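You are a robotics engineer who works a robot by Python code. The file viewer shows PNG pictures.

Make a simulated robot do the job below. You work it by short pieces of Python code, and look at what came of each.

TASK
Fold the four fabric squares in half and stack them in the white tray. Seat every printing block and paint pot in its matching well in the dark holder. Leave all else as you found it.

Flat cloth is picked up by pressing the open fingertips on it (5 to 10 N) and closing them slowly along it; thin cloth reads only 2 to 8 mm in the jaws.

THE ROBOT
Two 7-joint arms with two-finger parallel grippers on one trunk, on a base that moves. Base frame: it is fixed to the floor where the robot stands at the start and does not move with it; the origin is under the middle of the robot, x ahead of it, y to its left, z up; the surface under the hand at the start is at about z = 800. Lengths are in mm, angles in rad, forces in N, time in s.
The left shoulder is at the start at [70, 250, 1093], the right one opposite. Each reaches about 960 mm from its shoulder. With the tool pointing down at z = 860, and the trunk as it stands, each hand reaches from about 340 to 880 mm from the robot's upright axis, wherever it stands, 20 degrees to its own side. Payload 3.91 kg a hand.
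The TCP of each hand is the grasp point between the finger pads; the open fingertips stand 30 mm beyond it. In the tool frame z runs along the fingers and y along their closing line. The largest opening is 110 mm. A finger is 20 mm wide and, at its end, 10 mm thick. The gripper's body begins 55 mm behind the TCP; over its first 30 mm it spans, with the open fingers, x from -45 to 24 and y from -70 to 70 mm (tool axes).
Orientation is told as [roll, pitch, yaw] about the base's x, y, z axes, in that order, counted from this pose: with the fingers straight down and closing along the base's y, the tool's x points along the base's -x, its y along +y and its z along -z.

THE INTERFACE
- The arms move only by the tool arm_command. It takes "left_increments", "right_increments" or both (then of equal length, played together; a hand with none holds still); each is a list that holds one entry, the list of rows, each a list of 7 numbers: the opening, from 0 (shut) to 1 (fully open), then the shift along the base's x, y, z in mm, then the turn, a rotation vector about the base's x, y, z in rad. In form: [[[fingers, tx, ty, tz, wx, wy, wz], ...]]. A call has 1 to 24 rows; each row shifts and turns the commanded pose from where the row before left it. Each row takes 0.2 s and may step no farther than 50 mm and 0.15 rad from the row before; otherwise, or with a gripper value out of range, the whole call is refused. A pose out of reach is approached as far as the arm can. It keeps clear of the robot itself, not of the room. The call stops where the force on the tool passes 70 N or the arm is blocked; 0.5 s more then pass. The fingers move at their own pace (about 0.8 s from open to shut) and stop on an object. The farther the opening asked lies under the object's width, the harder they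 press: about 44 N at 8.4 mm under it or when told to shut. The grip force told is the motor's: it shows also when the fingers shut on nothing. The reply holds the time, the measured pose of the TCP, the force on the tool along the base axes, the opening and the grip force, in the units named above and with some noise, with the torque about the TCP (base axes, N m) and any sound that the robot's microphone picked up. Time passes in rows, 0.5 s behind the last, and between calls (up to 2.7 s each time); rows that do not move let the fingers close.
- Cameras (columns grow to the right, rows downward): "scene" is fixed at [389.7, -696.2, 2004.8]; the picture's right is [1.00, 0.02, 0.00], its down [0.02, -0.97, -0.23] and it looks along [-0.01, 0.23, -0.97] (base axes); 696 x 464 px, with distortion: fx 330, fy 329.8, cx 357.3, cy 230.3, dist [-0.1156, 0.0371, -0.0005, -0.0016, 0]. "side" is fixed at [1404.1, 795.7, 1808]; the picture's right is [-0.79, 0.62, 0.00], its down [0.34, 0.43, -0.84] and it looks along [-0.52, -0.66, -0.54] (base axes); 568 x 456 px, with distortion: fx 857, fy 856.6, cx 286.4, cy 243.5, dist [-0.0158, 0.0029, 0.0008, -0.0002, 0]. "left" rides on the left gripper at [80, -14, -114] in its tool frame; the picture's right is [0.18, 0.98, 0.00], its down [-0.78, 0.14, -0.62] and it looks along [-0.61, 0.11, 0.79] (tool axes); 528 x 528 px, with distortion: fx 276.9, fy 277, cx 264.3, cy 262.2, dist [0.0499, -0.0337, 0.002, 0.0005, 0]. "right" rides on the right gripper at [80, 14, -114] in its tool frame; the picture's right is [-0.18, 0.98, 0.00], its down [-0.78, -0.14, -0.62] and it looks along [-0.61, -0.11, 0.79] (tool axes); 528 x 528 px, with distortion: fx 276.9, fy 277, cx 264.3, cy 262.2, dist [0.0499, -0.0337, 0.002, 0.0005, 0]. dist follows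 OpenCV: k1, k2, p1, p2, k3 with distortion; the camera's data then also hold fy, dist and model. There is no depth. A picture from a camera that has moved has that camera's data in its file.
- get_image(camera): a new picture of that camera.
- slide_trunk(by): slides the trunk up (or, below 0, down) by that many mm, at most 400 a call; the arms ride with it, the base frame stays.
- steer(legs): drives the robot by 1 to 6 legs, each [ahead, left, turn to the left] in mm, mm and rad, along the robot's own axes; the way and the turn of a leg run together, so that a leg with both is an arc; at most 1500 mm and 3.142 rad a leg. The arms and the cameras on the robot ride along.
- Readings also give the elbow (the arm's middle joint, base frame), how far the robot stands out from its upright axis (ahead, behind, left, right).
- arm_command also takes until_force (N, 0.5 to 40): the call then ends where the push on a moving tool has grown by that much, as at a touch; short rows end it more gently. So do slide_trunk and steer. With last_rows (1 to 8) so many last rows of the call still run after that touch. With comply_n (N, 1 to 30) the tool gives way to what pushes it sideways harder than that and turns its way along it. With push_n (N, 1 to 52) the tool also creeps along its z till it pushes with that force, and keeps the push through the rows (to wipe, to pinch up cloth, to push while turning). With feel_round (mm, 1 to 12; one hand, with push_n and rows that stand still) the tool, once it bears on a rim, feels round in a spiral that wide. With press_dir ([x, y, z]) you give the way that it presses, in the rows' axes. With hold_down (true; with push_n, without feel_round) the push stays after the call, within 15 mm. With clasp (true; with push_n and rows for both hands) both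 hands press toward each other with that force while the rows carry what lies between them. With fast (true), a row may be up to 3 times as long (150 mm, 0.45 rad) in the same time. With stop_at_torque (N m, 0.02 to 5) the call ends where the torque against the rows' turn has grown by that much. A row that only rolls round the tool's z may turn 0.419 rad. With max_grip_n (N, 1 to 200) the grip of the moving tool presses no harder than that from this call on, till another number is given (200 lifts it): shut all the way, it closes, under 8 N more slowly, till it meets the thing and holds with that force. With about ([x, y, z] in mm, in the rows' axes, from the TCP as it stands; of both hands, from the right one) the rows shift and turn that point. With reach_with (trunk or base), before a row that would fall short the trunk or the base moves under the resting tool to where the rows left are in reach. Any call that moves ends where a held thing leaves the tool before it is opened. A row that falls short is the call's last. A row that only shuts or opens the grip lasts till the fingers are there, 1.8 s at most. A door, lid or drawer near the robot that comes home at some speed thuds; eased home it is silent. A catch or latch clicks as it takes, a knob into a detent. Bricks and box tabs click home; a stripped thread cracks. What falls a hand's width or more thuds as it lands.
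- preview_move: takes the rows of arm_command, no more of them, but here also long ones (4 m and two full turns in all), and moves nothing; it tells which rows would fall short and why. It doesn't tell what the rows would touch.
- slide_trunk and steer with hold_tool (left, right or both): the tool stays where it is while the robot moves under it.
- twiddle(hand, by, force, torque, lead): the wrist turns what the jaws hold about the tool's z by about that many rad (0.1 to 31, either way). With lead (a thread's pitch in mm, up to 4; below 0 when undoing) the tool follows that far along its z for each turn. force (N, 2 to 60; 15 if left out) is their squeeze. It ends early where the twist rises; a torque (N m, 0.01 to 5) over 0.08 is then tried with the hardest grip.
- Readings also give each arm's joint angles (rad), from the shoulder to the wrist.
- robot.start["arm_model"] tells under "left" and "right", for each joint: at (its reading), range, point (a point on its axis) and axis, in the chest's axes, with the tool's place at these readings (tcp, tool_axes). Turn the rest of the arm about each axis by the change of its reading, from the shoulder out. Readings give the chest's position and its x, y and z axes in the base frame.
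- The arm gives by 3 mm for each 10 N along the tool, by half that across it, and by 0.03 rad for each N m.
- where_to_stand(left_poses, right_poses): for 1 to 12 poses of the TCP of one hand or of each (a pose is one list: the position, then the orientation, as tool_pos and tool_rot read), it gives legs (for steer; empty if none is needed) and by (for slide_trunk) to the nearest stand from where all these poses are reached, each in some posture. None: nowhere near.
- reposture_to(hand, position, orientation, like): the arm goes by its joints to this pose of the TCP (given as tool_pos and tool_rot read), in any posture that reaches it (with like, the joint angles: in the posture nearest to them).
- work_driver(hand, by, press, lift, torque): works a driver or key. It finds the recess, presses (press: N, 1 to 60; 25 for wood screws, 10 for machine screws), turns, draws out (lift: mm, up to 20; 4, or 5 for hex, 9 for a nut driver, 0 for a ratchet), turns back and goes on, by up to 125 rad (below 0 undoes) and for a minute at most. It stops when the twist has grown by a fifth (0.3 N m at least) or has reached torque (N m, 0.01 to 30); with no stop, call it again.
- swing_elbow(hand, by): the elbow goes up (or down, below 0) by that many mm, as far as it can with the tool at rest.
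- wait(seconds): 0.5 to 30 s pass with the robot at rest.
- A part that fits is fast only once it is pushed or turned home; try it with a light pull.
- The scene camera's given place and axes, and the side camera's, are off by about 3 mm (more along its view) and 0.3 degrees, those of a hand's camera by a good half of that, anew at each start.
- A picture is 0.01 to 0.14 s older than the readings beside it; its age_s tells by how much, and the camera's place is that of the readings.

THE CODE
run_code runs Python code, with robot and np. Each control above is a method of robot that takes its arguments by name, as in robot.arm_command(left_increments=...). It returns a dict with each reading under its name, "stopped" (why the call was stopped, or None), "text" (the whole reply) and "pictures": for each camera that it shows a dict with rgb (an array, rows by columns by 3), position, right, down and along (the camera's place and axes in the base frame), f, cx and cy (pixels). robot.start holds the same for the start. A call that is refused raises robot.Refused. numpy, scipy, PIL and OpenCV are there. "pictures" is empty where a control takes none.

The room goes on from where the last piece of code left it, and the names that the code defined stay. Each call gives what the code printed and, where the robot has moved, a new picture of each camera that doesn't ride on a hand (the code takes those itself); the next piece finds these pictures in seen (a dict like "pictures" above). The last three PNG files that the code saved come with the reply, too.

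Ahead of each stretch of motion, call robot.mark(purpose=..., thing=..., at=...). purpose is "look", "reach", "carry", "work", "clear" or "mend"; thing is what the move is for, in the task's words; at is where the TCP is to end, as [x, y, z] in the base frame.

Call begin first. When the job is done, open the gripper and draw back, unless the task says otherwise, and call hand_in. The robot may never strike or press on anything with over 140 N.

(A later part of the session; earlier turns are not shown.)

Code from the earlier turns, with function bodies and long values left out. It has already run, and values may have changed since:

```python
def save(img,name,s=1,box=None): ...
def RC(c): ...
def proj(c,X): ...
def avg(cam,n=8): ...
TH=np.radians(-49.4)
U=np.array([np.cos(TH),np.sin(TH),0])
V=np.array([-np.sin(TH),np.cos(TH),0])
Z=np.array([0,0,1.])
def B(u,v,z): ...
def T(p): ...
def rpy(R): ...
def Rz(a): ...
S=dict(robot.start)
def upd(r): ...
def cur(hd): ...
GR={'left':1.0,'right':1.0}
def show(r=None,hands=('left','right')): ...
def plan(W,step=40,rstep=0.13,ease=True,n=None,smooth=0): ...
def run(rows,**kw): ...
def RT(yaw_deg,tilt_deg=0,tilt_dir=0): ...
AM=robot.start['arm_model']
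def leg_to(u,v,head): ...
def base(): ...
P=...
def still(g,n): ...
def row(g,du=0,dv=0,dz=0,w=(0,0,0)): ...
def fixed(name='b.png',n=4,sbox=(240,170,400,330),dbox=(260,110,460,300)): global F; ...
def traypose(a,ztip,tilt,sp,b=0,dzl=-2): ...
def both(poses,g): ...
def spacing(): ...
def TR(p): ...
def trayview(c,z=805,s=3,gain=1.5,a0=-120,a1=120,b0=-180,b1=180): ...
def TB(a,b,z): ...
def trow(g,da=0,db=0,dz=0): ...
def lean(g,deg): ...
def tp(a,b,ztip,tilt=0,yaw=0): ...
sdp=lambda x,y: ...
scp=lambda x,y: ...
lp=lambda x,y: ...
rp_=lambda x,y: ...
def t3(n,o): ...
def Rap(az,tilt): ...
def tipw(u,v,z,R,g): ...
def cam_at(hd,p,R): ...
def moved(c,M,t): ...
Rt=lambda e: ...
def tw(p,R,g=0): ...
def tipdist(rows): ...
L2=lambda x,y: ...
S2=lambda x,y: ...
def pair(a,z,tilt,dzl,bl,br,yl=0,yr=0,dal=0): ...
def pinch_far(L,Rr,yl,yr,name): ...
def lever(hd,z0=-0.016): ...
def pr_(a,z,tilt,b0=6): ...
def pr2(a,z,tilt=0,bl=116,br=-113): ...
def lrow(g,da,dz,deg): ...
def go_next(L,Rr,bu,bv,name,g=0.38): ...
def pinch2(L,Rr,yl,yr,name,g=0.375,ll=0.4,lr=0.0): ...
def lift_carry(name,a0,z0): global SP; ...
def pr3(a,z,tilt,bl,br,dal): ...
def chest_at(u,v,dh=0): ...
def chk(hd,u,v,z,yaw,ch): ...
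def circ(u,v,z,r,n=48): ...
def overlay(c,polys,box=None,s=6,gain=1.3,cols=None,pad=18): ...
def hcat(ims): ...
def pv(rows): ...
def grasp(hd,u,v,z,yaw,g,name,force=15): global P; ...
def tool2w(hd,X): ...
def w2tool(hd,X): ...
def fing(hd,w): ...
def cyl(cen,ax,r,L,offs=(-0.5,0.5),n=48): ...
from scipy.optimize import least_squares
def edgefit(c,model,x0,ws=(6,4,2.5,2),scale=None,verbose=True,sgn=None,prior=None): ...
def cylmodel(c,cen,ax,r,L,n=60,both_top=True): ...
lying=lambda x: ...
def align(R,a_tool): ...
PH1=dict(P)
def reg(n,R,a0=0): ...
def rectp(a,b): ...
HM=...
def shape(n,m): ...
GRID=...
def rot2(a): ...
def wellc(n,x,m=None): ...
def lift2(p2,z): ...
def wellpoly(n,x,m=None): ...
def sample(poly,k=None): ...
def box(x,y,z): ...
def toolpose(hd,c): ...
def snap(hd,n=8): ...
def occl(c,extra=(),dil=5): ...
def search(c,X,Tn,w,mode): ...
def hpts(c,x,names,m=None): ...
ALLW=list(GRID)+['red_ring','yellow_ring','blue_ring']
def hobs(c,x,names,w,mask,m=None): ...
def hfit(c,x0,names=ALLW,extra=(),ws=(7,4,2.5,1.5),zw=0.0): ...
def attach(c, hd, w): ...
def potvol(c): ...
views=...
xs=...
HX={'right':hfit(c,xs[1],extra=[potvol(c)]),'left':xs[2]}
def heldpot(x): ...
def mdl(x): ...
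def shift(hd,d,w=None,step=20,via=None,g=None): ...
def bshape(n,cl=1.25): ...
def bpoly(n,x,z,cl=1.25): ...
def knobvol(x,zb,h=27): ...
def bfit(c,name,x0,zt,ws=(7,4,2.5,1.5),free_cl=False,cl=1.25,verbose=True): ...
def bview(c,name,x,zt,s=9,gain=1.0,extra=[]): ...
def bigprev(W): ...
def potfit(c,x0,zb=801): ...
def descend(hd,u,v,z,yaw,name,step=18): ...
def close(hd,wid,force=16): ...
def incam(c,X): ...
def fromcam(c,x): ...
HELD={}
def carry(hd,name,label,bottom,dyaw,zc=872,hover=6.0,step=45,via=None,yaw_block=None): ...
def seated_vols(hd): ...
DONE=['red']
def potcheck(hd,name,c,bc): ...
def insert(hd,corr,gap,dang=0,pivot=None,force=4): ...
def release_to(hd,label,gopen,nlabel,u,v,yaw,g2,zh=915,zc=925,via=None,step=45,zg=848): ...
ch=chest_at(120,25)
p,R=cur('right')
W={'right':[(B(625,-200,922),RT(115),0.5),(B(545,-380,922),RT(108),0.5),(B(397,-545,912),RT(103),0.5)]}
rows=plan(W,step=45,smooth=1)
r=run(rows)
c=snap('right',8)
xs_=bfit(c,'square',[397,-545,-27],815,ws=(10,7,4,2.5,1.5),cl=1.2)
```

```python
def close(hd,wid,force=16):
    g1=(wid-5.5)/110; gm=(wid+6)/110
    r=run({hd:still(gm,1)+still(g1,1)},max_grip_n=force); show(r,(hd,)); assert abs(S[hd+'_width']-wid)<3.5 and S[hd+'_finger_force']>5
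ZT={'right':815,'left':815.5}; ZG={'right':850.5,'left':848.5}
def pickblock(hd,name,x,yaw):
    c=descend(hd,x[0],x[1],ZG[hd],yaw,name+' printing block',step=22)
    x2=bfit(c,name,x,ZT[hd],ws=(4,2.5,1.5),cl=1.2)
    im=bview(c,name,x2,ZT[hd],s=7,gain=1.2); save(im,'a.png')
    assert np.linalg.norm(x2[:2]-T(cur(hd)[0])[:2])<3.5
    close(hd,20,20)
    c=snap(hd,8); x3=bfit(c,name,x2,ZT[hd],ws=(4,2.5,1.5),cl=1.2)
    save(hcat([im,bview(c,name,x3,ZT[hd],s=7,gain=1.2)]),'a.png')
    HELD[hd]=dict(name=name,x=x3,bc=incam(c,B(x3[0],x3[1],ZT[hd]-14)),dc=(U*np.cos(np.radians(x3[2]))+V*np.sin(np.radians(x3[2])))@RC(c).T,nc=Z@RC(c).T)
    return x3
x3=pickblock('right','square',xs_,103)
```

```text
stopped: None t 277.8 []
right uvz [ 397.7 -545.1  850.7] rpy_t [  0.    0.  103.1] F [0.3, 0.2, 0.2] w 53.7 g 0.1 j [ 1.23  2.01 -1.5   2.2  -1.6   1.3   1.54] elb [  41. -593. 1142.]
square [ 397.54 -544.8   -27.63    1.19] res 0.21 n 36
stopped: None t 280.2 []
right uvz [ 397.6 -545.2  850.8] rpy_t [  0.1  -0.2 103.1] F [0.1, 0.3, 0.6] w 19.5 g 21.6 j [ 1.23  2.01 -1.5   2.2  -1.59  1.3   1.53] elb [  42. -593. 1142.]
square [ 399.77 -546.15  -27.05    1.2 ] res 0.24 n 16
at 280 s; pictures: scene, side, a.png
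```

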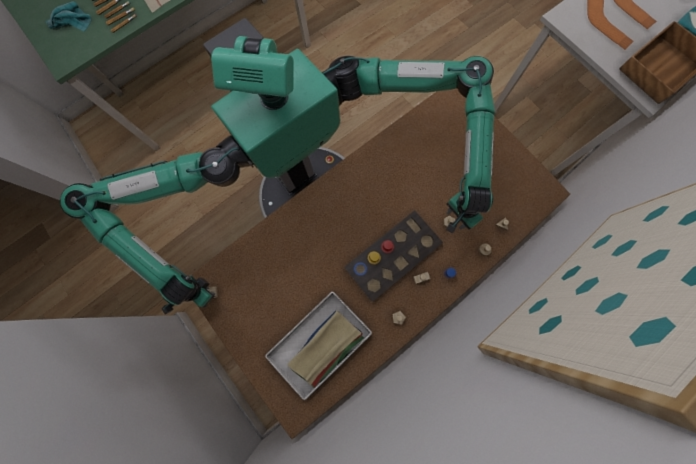

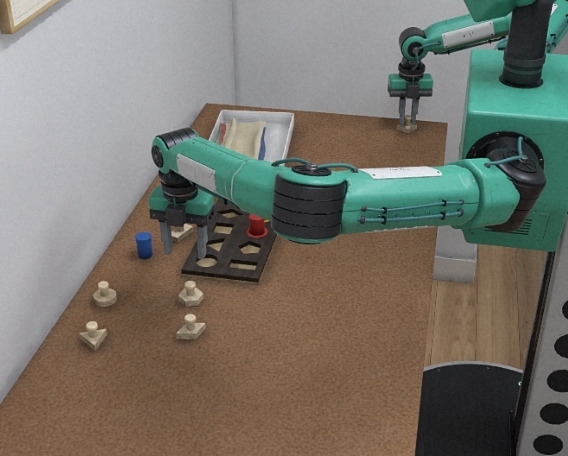

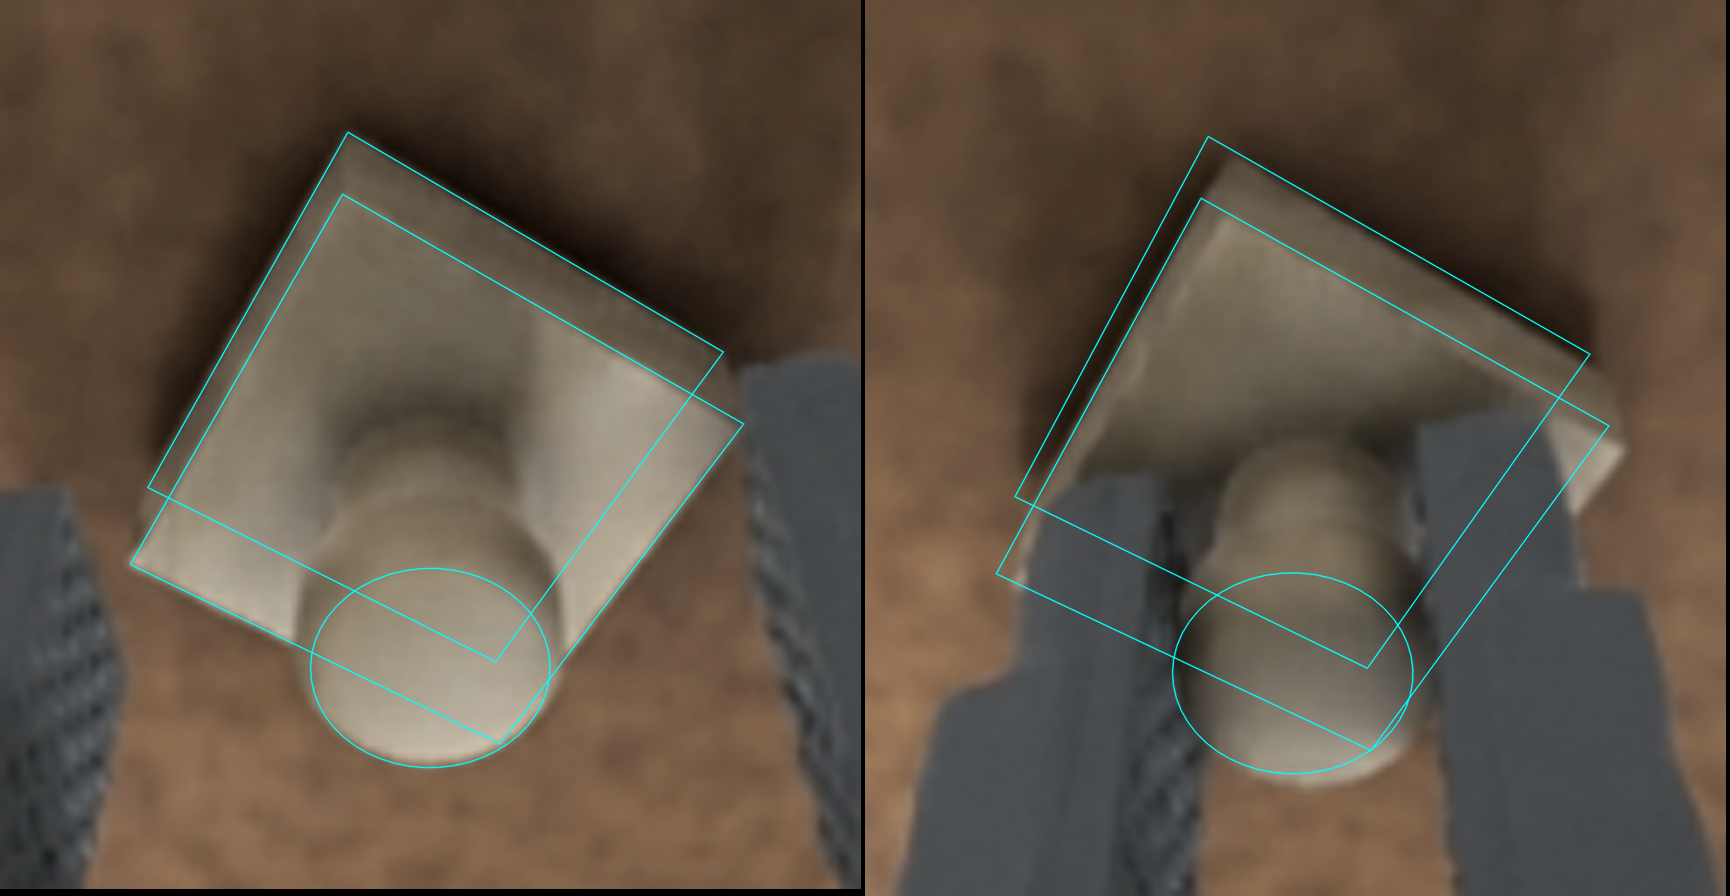

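```python
def silpts(c,name,y,zb,face=None,k=12):
    Xb,t=sample(bpoly(name,y,zb,1.2),k); Xt=Xb+14*Z
    if face is None:
        out=-np.cross(Z,t); vv=c['position']-Xb; face=(vv*out).sum(1)/vv[:,2]>0
    return np.where(face[:,None],Xb,Xt),t,face
def sfit(c,name,x0,zb,ws=(3,2,1.5),prior=(0.05,0.05,0.03),verbose=True):
    x=np.array(x0[:3],float)
    for w in ws:
        mask=occl(c,[knobvol(x,zb+14)],dil=2)
        X,t,face=silpts(c,name,x,zb); p,n,tg,wt=search(c,X,t,w,np.ones(len(X)))
        pi=np.clip(np.round(p).astype(int),0,527); wt=wt*(mask[pi[:,1],pi[:,0]]==0)
        r=least_squares(lambda y:np.r_[wt*((proj(c,silpts(c,name,y,zb,face)[0])-tg)*n).sum(1),np.array(prior)*(y-np.array(x0[:3]))],x,loss='soft_l1',f_scale=0.3); x=r.x
    if verbose: print(name,'sil',x.round(2),'res',np.median(np.abs(r.fun[:-3][wt>0.4])).round(2),'n',(wt>0.4).sum())
    return np.r_[x,1.2]
def hold(hd,c,name,x3): HELD[hd]=dict(name=name,x=x3,bc=incam(c,B(x3[0],x3[1],ZT[hd]-14)),dc=(U*np.cos(np.radians(x3[2]))+V*np.sin(np.radians(x3[2])))@RC(c).T,nc=Z@RC(c).T)
c=P['right']; x3=sfit(c,'square',[397.54,-544.8,-27.63],801); hold('right',c,'square',x3)
save(bview(c,'square',x3,815,s=9,gain=1.6),'a.png')
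```

```text
square sil [ 398.37 -544.71  -27.95] res 0.03 n 23
at 280 s; pictures: a.png
```

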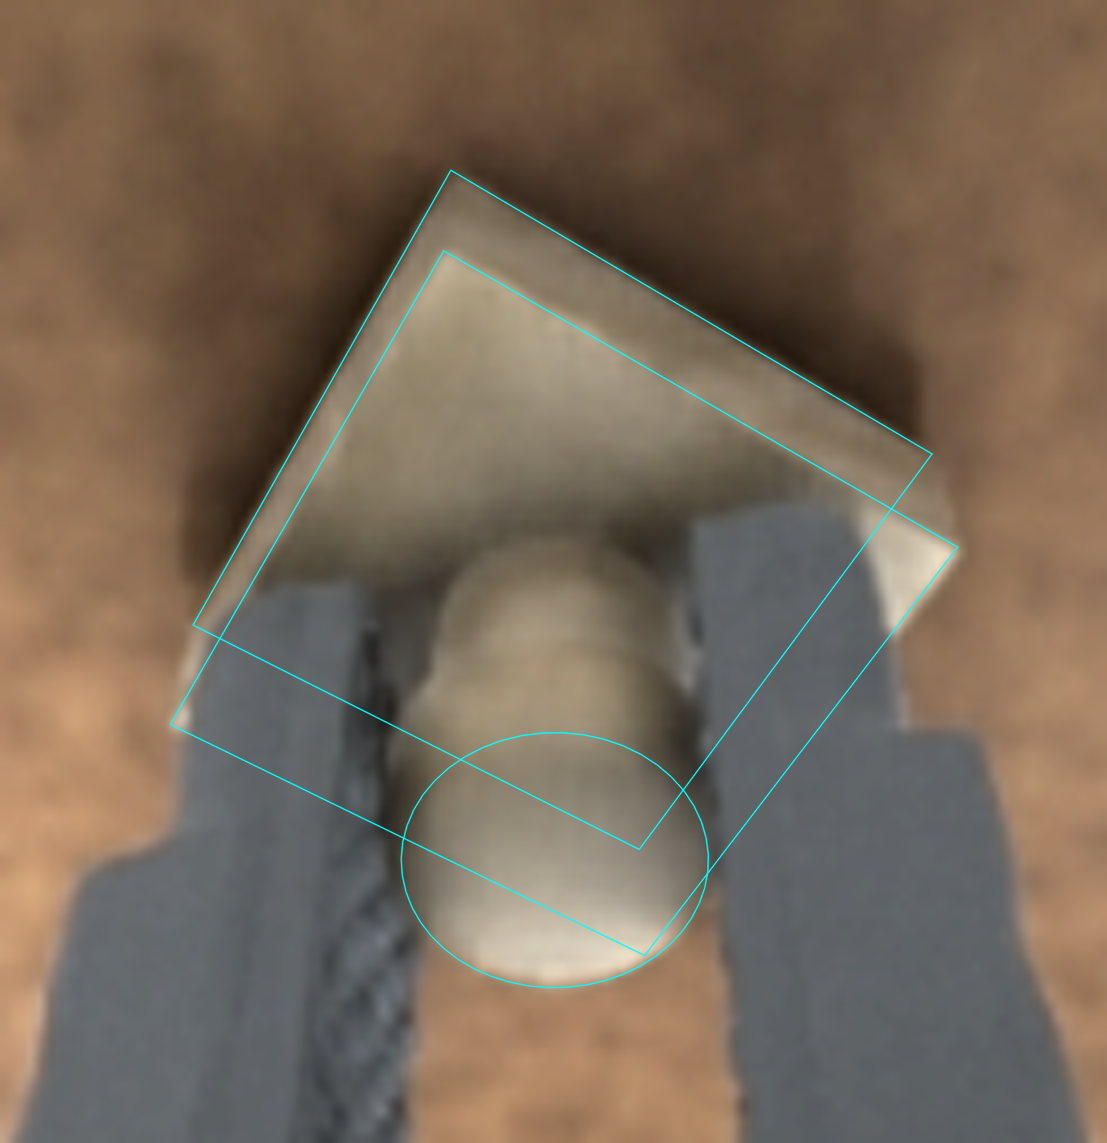

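```python
SYM=dict(square=90,triangle=120,hexagon=60,pentagon=72,diamond=180,rectangle=180,circle=None)
def wrap(a,s): return (a+s/2)%s-s/2
def blockcheck(hd,c):
    H=HELD[hd]; name=H['name']; b=T(fromcam(c,H['bc'])); d=T(H['dc']@RC(c)); a=np.degrees(np.arctan2(d[1],d[0])); nn=T(H['nc']@RC(c))
    vol=np.vstack([bpoly(name,[b[0],b[1],a],b[2],0.5),bpoly(name,[b[0],b[1],a],b[2]+14,0.5)])
    HX[hd]=hfit(c,HX[hd],names=[n for n in ALLW if n not in DONE and n!=name],extra=[vol,knobvol(b,b[2]+14)]+seated_vols(hd),zw=1)
    x=sfit(c,name,[b[0],b[1],a],b[2],ws=(2,1.5),prior=(0.3,0.3,0.15))
    w=wellc(name,HX[hd]); da=0 if SYM[name] is None else wrap(HX[hd][2]-x[2],SYM[name])
    print('kept',b.round(2),round(a,2),'tilt',np.degrees(nn[:2]).round(2),'well',w.round(2),'corr',(w-x[:2]).round(2),'da',round(da,2),'gap',round(b[2]-HX[hd][3],1))
    save(hcat([bview(c,name,x,b[2]+14,s=8,gain=1.5,extra=[wellpoly(name,HX[hd])]),overlay(c,[wellpoly(n,HX[hd]) for n in ALLW],s=1.8,gain=1.4,box=(0,0,528,400))]),'a.png')
    return w-x[:2],b[2]-HX[hd][3],da,B(x[0],x[1],b[2])
def carryblock(hd,dyaw=None,via=None):
    H=HELD[hd]; x=H['x']; name=H['name']
    if dyaw is None: dyaw=wrap(HX[hd][2]-x[2],SYM[name])
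    print('dyaw',round(dyaw,1))
    c=carry(hd,name,name+' printing block',B(x[0],x[1],ZT[hd]-14),dyaw,via=via)
    return blockcheck(hd,c)
chk_=carryblock('right',via=(590,-320))
```

```text
dyaw 27.9
stopped: None t 285.4 []
right uvz [752.5  59.4 873.3] rpy_t [  0.1  -0.1 130.8] F [-0.1, 0.5, 0.1] w 19.4 g 21.1 j [ 1.42  0.16 -1.4   1.34 -1.75  1.67  2.01] elb [ 580. -270. 1032.]
holder [715.36  59.73  -0.14 818.75] res 0.25 n 102
square sil [753.11  59.57  -0.31] res 0.07 n 22
kept [753.07  59.54 823.78] -0.24 tilt [-0.13  0.1 ] well [753.29  59.63] corr [0.18 0.06] da 0.17 gap 5.0
at 285 s; pictures: scene, side, a.png
```

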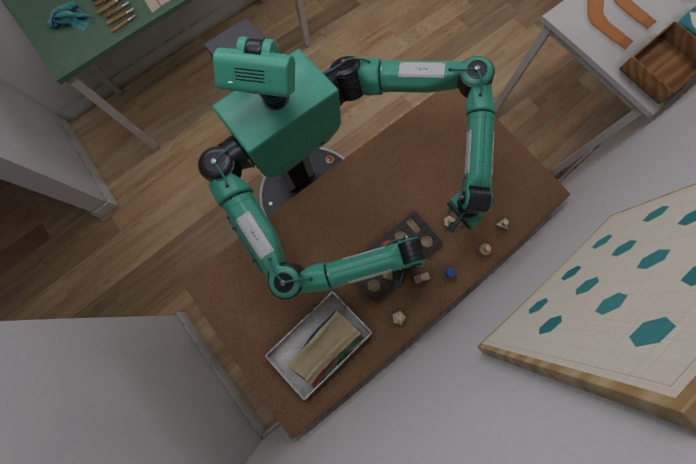

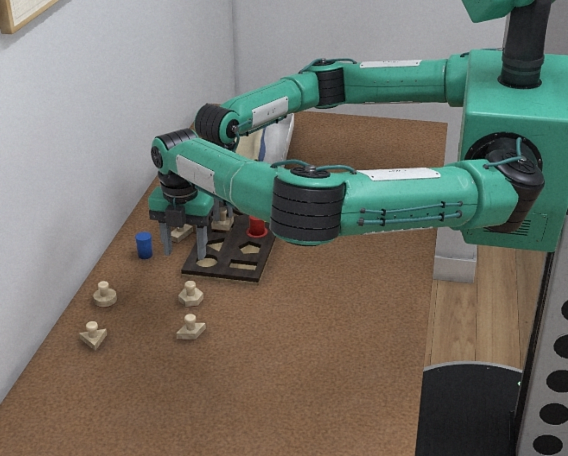

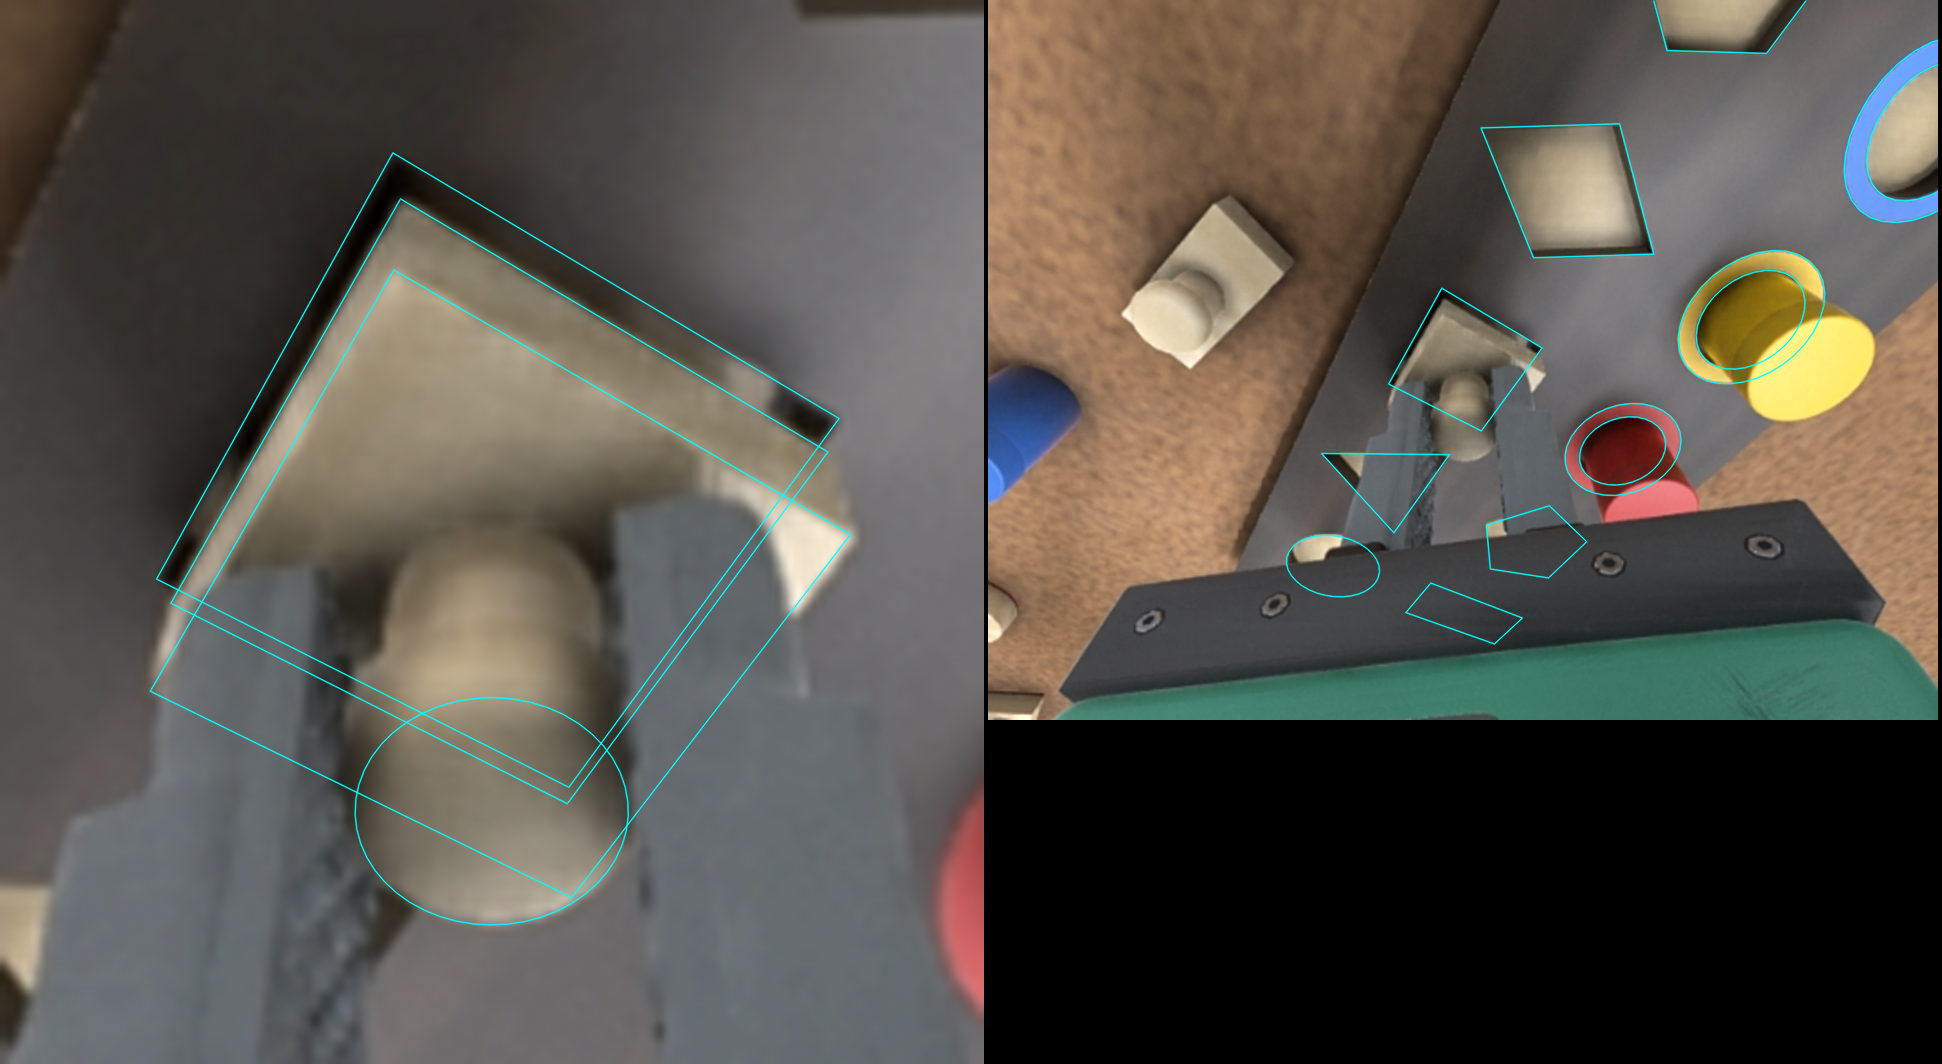

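```python
corr,gap,da,piv=chk_
dep=insert('right',corr,gap,da,piv); assert dep>7.5
DONE.append('square')
xp=bfit(PH1['right'],'pentagon',[895,-73,-17],814.5,ws=(10,7,4,2.5,1.5),cl=1.2)
c=release_to('right','square printing block',0.4,'pentagon printing block',895,-73,110,0.5,zh=910,zc=915,zg=850)
xp=bfit(c,'pentagon',[895,-73,-17],815,ws=(10,7,4,2.5,1.5),cl=1.2)
save(bview(c,'pentagon',xp,815,gain=1.3),'a.png')
```

```text
stopped: stopped in row 7 (right hand): the force on the tool changed by as much as was asked; the commanded pose now lies on the row's line, as far along as the tool got t 287.3 []
right uvz [752.7  59.1 858.3] rpy_t [  0.1  -0.2 130.8] F [0.0, 0.4, 0.6] w 19.4 g 21.0 j [ 1.4   0.16 -1.41  1.34 -1.77  1.65  2.  ] elb [ 578. -270. 1024.]
depth in well 10.0
pentagon [895.94 -72.9  -15.4    1.19] res 0.21 n 47
stopped: None t 289.9 []
right uvz [894.6 -73.4 910.2] rpy_t [ -0.4   0.1 110. ] F [0.0, -0.1, 0.3] w 53.4 g 0.0 j [ 1.51  0.19 -1.37  0.86 -1.75  1.66  1.87] elb [ 583. -281. 1069.]
pentagon [896.29 -73.34 -15.91   1.19] res 0.14 n 49
at 290 s; pictures: scene, side, a.png
```

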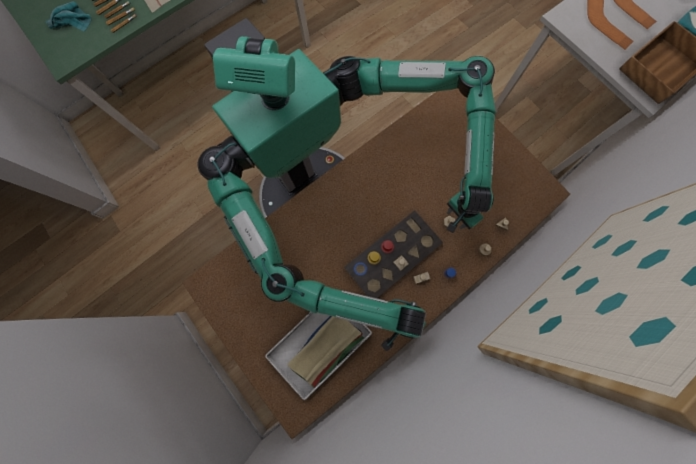

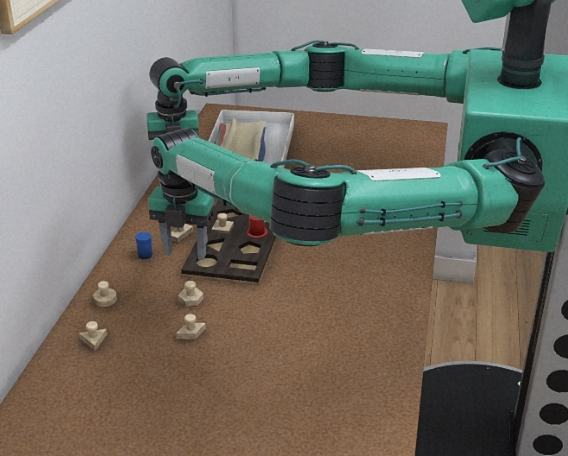

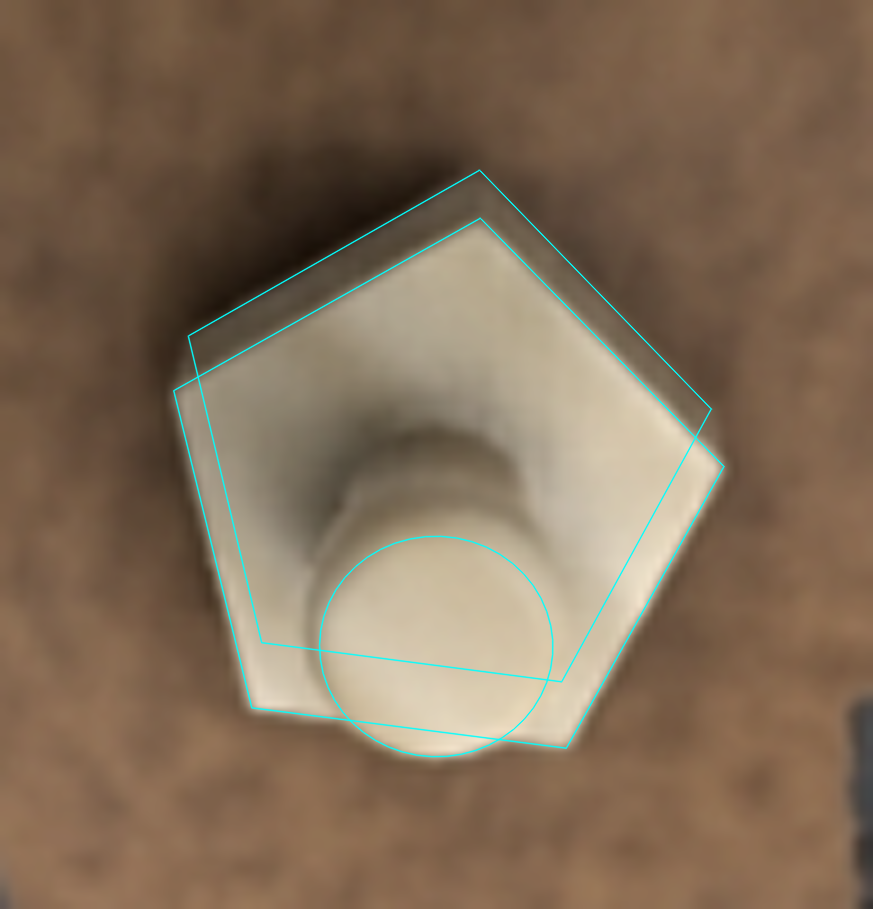

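```python
def pickblock(hd,name,x,yaw):
    c=descend(hd,x[0],x[1],ZG[hd],yaw,name+' printing block',step=22)
    x2=sfit(c,name,x,ZT[hd]-14,ws=(3,2,1.5))
    im=bview(c,name,x2,ZT[hd],s=7,gain=1.3); save(im,'b.png')
    assert np.linalg.norm(x2[:2]-T(cur(hd)[0])[:2])<3.5
    close(hd,20,20)
    c=snap(hd,8); x3=sfit(c,name,x2,ZT[hd]-14,ws=(3,2,1.5))
    save(hcat([im,bview(c,name,x3,ZT[hd],s=7,gain=1.3)]),'b.png'); hold(hd,c,name,x3)
    assert np.linalg.norm(x3[:2]-x2[:2])<3
    return x3
x3=pickblock('right','pentagon',xp,110)
chk_=carryblock('right')
```

```text
stopped: None t 291.2 []
right uvz [896.8 -72.8 849.8] rpy_t [  0.4   0.  110.1] F [-0.1, 0.0, 0.4] w 53.4 g 0.0 j [ 1.44  0.17 -1.4   0.81 -1.77  1.59  1.84] elb [ 581. -272. 1041.]
pentagon sil [896.14 -73.29 -15.69] res 0.09 n 46
stopped: None t 293.5 []
right uvz [896.4 -73.1 851. ] rpy_t [  0.3  -0.1 110.1] F [-0.6, -0.5, 2.7] w 19.5 g 17.4 j [ 1.44  0.17 -1.39  0.81 -1.77  1.59  1.84] elb [ 581. -274. 1041.]
pentagon sil [897.26 -73.03 -15.84] res 0.05 n 26
dyaw 15.7
stopped: None t 295.9 []
right uvz [676.  122.9 873.9] rpy_t [  0.2  -0.1 125.9] F [0.2, 0.2, 0.2] w 19.5 g 17.4 j [ 1.41  0.08 -1.43  1.48 -1.75  1.68  2.32] elb [ 582. -235. 1028.]
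holder [715.03  61.02  -0.   818.02] res 0.2 n 81
pentagon sil [676.75 122.84   0.15] res 0.09 n 26
kept [676.7  122.89 824.08] -0.06 tilt [-0.13  0.03] well [677.1  124.52] corr [0.35 1.69] da -0.15 gap 6.1
at 296 s; pictures: scene, side, b.png, a.png
```

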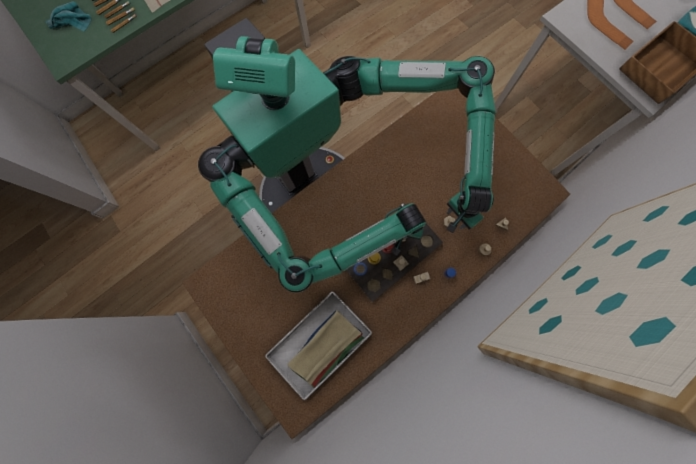

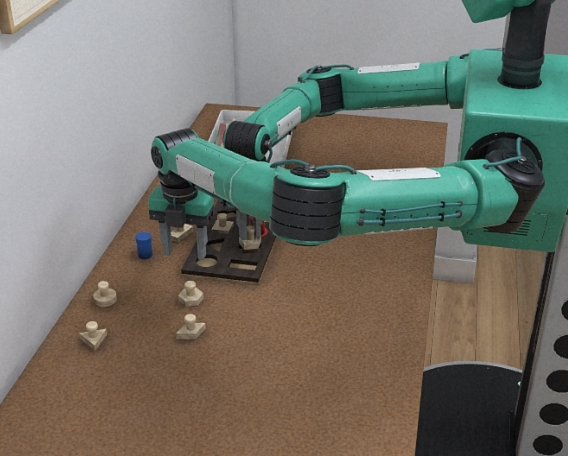

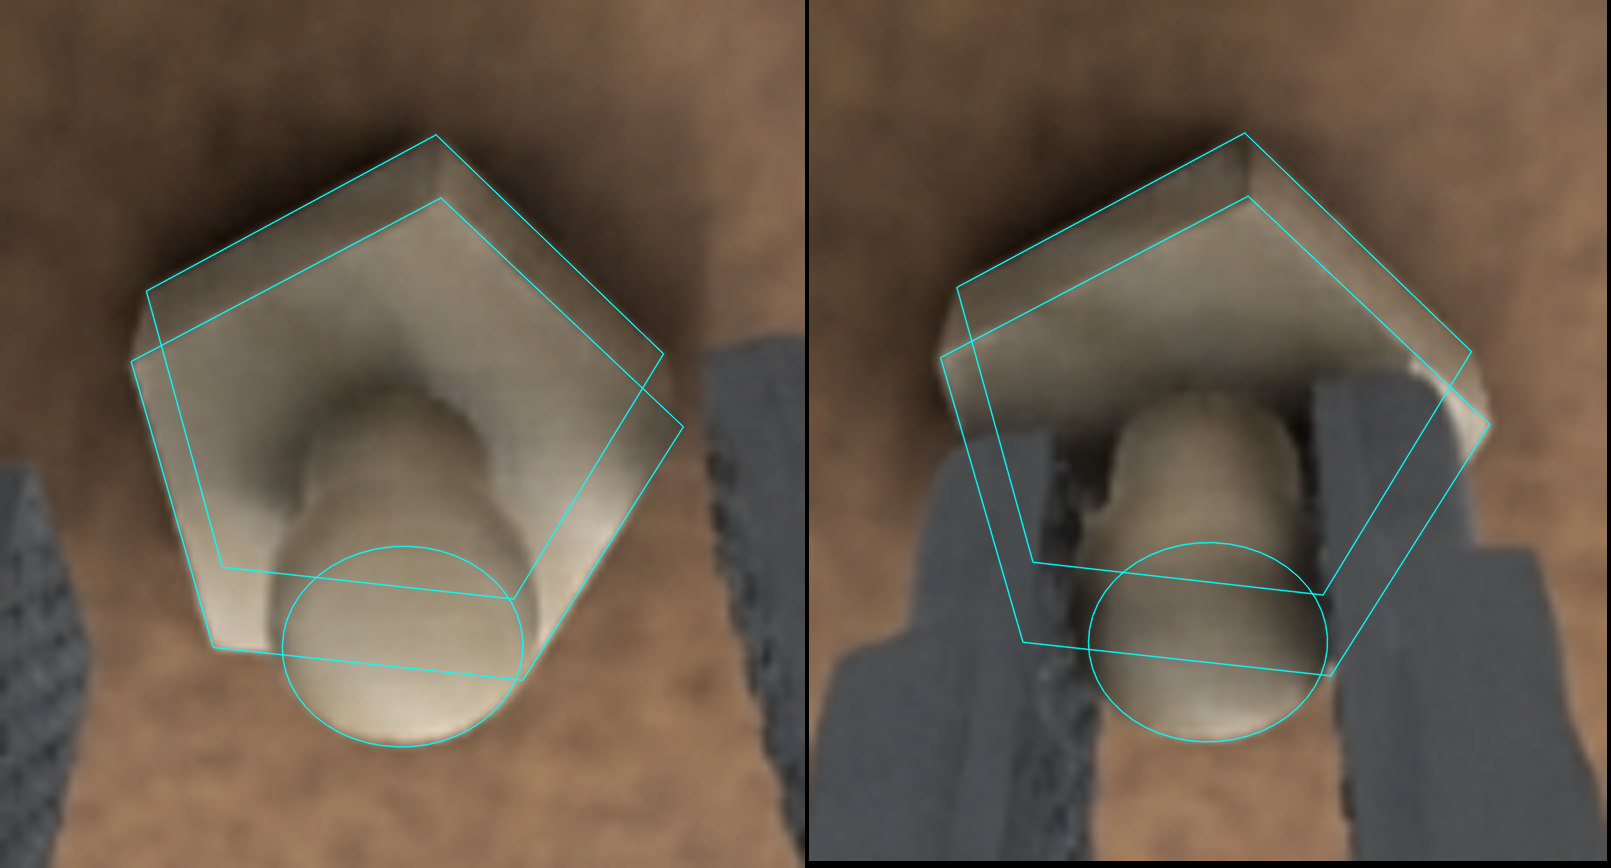

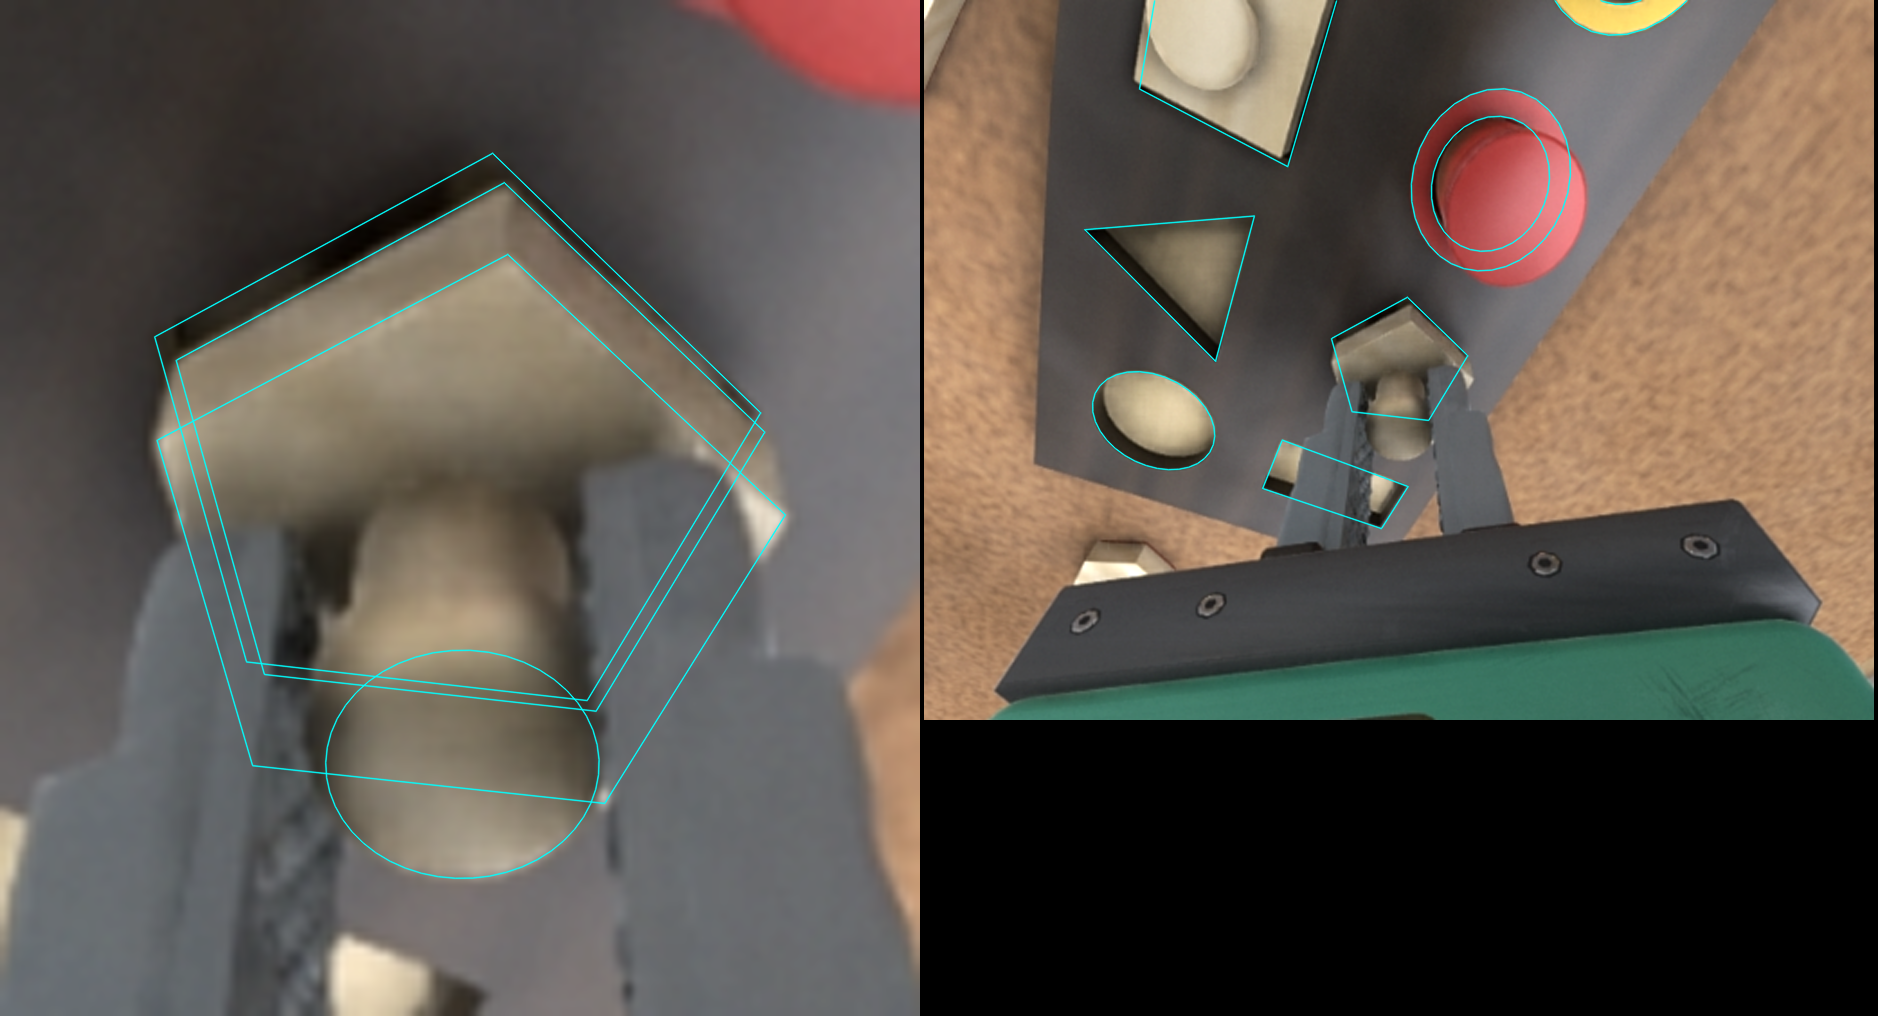

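```python
corr,gap,da,piv=chk_
dep=insert('right',corr,gap,da,piv); assert dep>7.5
DONE.append('pentagon')
p,R=cur('right'); park=B(520,-400,950)
W={'right':[(p+[0,0,40],R,0.4),(p+B(-12,-28,66),R,0.4),(B(600,-200,945),R,0.5),(park,R,0.5)]}
bigprev(W)
robot.mark(purpose='clear',thing='pentagon printing block',at=list(map(float,park)))
r=run({'right':still(0.4,1)}); r=run(plan(W,step=45,smooth=0)); show(r)
c=snap('left',8); xh=bfit(c,'hexagon',[749,307,-9.7],815.5,cl=1.2)
F={k:avg(k,12) for k in ['scene','side']}
save(trayview(F['scene'],815,3,1.6),'b.png'); save(bview(c,'hexagon',xh,815.5),'a.png')
```

```text
stopped: stopped in row 7 (right hand): the force on the tool changed by as much as was asked; the commanded pose now lies on the row's line, as far along as the tool got t 297.9 []
right uvz [677.2 124.9 858.3] rpy_t [  0.2  -0.  125.9] F [0.1, 0.0, 0.0] w 19.5 g 16.9 j [ 1.39  0.07 -1.44  1.47 -1.76  1.66  2.31] elb [ 580. -234. 1021.]
depth in well 9.5
stopped: None t 302.6 []
left uvz [757.6 294.9 926. ] rpy_t [ 0.3  0.  89.1] F [-0.3, -0.7, 1.2] w 55.9 g 0.1 j [ 1.89  0.76 -1.98  1.59 -1.34  1.38 -0.81] elb [ 481.  536. 1183.]
right uvz [ 520.2 -400.   949.5] rpy_t [  0.3  -0.2 125.8] F [0.0, 0.1, 0.3] w 54.5 g 0.1 j [ 1.33  1.52 -1.18  2.22 -1.49  1.7   1.65] elb [ 226. -622. 1094.]
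hexagon [749.18 307.59  -9.78   1.2 ] res 0.08 n 58
at 303 s; pictures: scene, side, b.png, a.png
```

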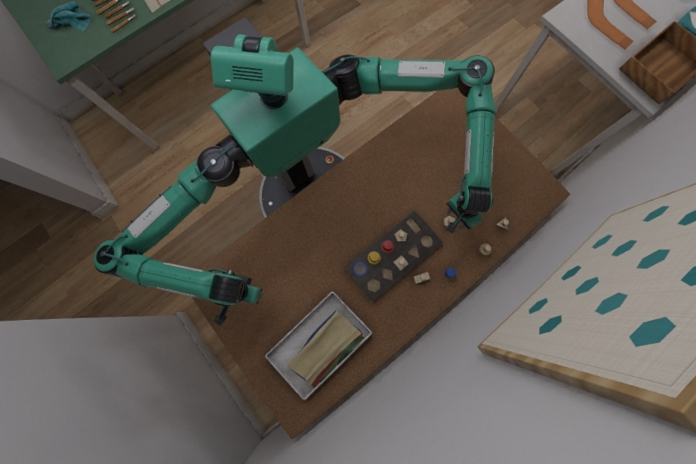

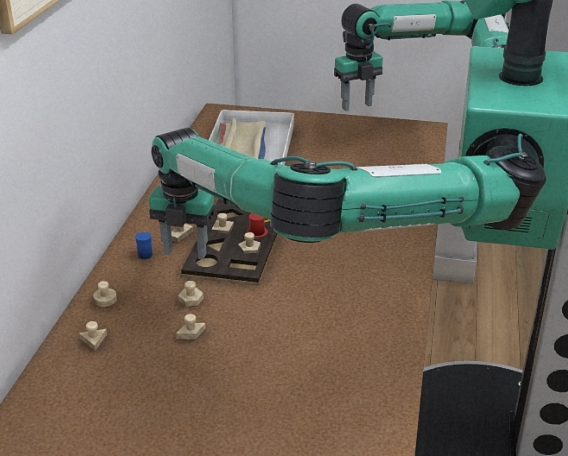

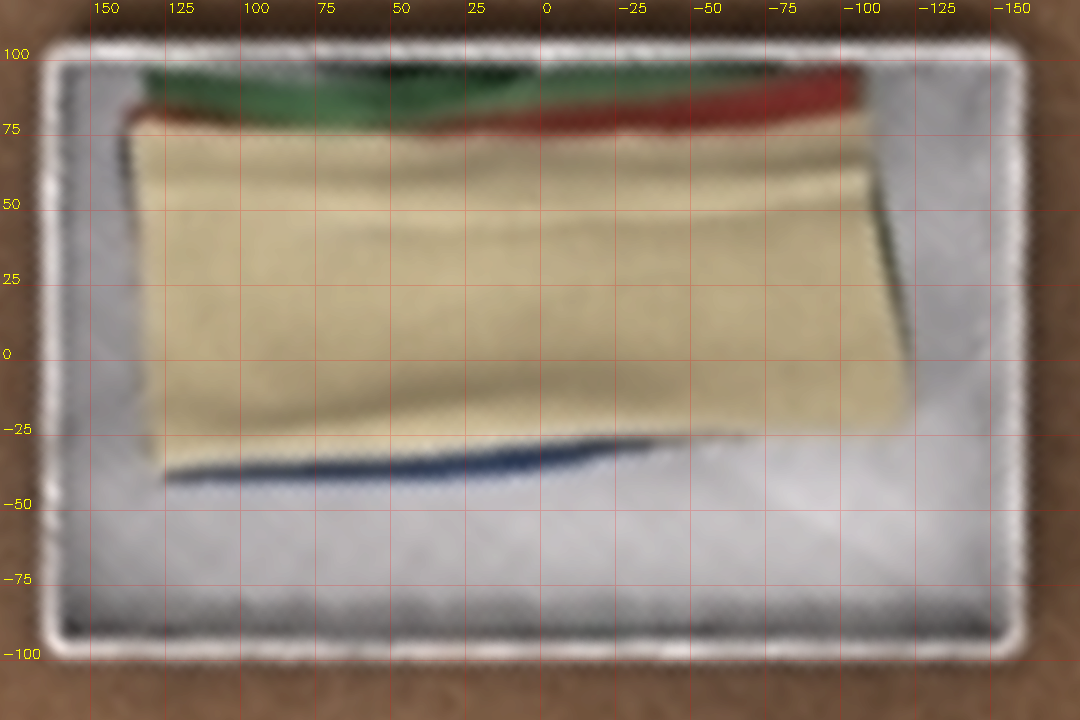

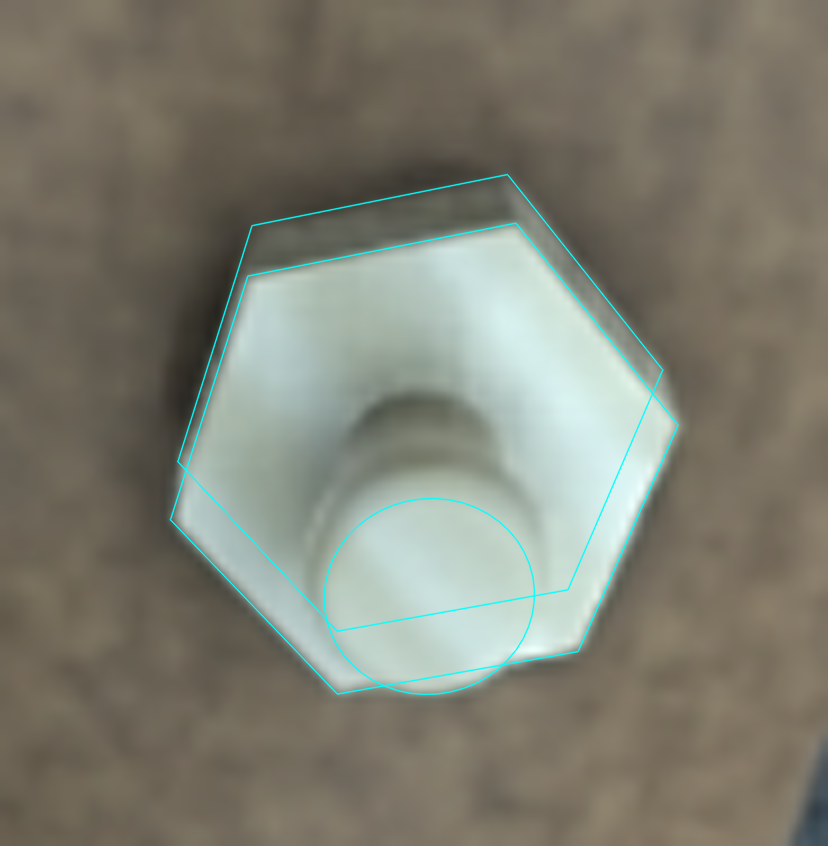

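```python
_shape=shape
def shape(n,m): return rectp(m['oa'],m['ob']) if n=='outline' else _shape(n,m)
GRID['outline']=(0,0); HM.update(oa=79.5,ob=169.)
def hpts(c,x,names,m=None):
    Xs=[];Ts=[];Ms=[]
    for n in names:
        X,t=sample(wellpoly(n,x,m),50 if n=='outline' else None); inw=np.cross(Z,t); vv=c['position']-X; s=(vv*inw).sum(1)/vv[:,2]
        md=np.where(s>0.1,-1,np.where(s<-0.02,1,9))
        if n.endswith('_ring') or n in('red','yellow','blue'): md=np.where((md==-1)&(not n.endswith('_ring')),-1,0)
        if n=='outline': md=np.where(s>0.03,0,9)
        Xs.append(X);Ts.append(t);Ms.append(md)
    return np.vstack(Xs),np.vstack(Ts),np.concatenate(Ms)
obs=[hobs(c_,x,['outline'],3,occl(c_,e)) for (c_,e,_),x in zip(views,xs)]
def f(y):
    m=dict(HM); m.update(oa=y[0],ob=y[1])
    return np.concatenate([o[2]*((proj(v[0],hpts(v[0],xs[i],['outline'],m)[0])-o[1])*o[0]).sum(1) for i,(v,o) in enumerate(zip(views,obs))])
r=least_squares(f,[79.5,169],loss='soft_l1',f_scale=0.3); print(r.x,np.median(np.abs(r.fun[r.fun!=0]))); HM.update(oa=r.x[0],ob=r.x[1])
ALLW=[n for n in ALLW if n!='outline']+['outline']
HX['left']=np.array([711.2,64.2,0.0,818.0])
x3=pickblock('left','hexagon',xh,85)
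chk_=carryblock('left')
```

```text
[ 79.79745372 168.51613967] 0.19738411765252079
stopped: None t 304.9 []
left uvz [749.2 309.2 848.7] rpy_t [ 0.2  0.1 85.1] F [-0.7, -0.6, 1.2] w 55.9 g 0.1 j [ 1.77  0.79 -2.    1.61 -1.44  1.27 -0.88] elb [ 480.  547. 1146.]
hexagon sil [748.62 308.01  -9.83] res 0.2 n 56
stopped: None t 307.8 []
left uvz [749.2 309.  848.5] rpy_t [-0.1  0.  85.1] F [-0.1, -0.6, 1.1] w 19.5 g 17.7 j [ 1.78  0.78 -2.02  1.62 -1.43  1.26 -0.87] elb [ 481.  545. 1149.]
hexagon sil [748.59 308.1   -9.51] res 0.12 n 29
dyaw 9.5
stopped: None t 311.0 []
left uvz [750.1 -62.1 871.4] rpy_t [ 0.1 -0.1 94.4] F [-0.3, -0.7, 1.0] w 19.5 g 17.5 j [ 1.72  0.01 -1.9   1.23 -1.31  1.32 -0.34] elb [ 585.  261. 1151.]
holder [711.74  64.34   0.1  818.45] res 0.14 n 98
hexagon sil [749.91 -63.33  -0.4 ] res 0.17 n 29
kept [749.79 -63.18 824.25] -0.25 tilt [ 0.21 -0.13] well [749.88 -62.59] corr [-0.03  0.74] da 0.5 gap 5.8
at 311 s; pictures: scene, side, b.png, a.png
```

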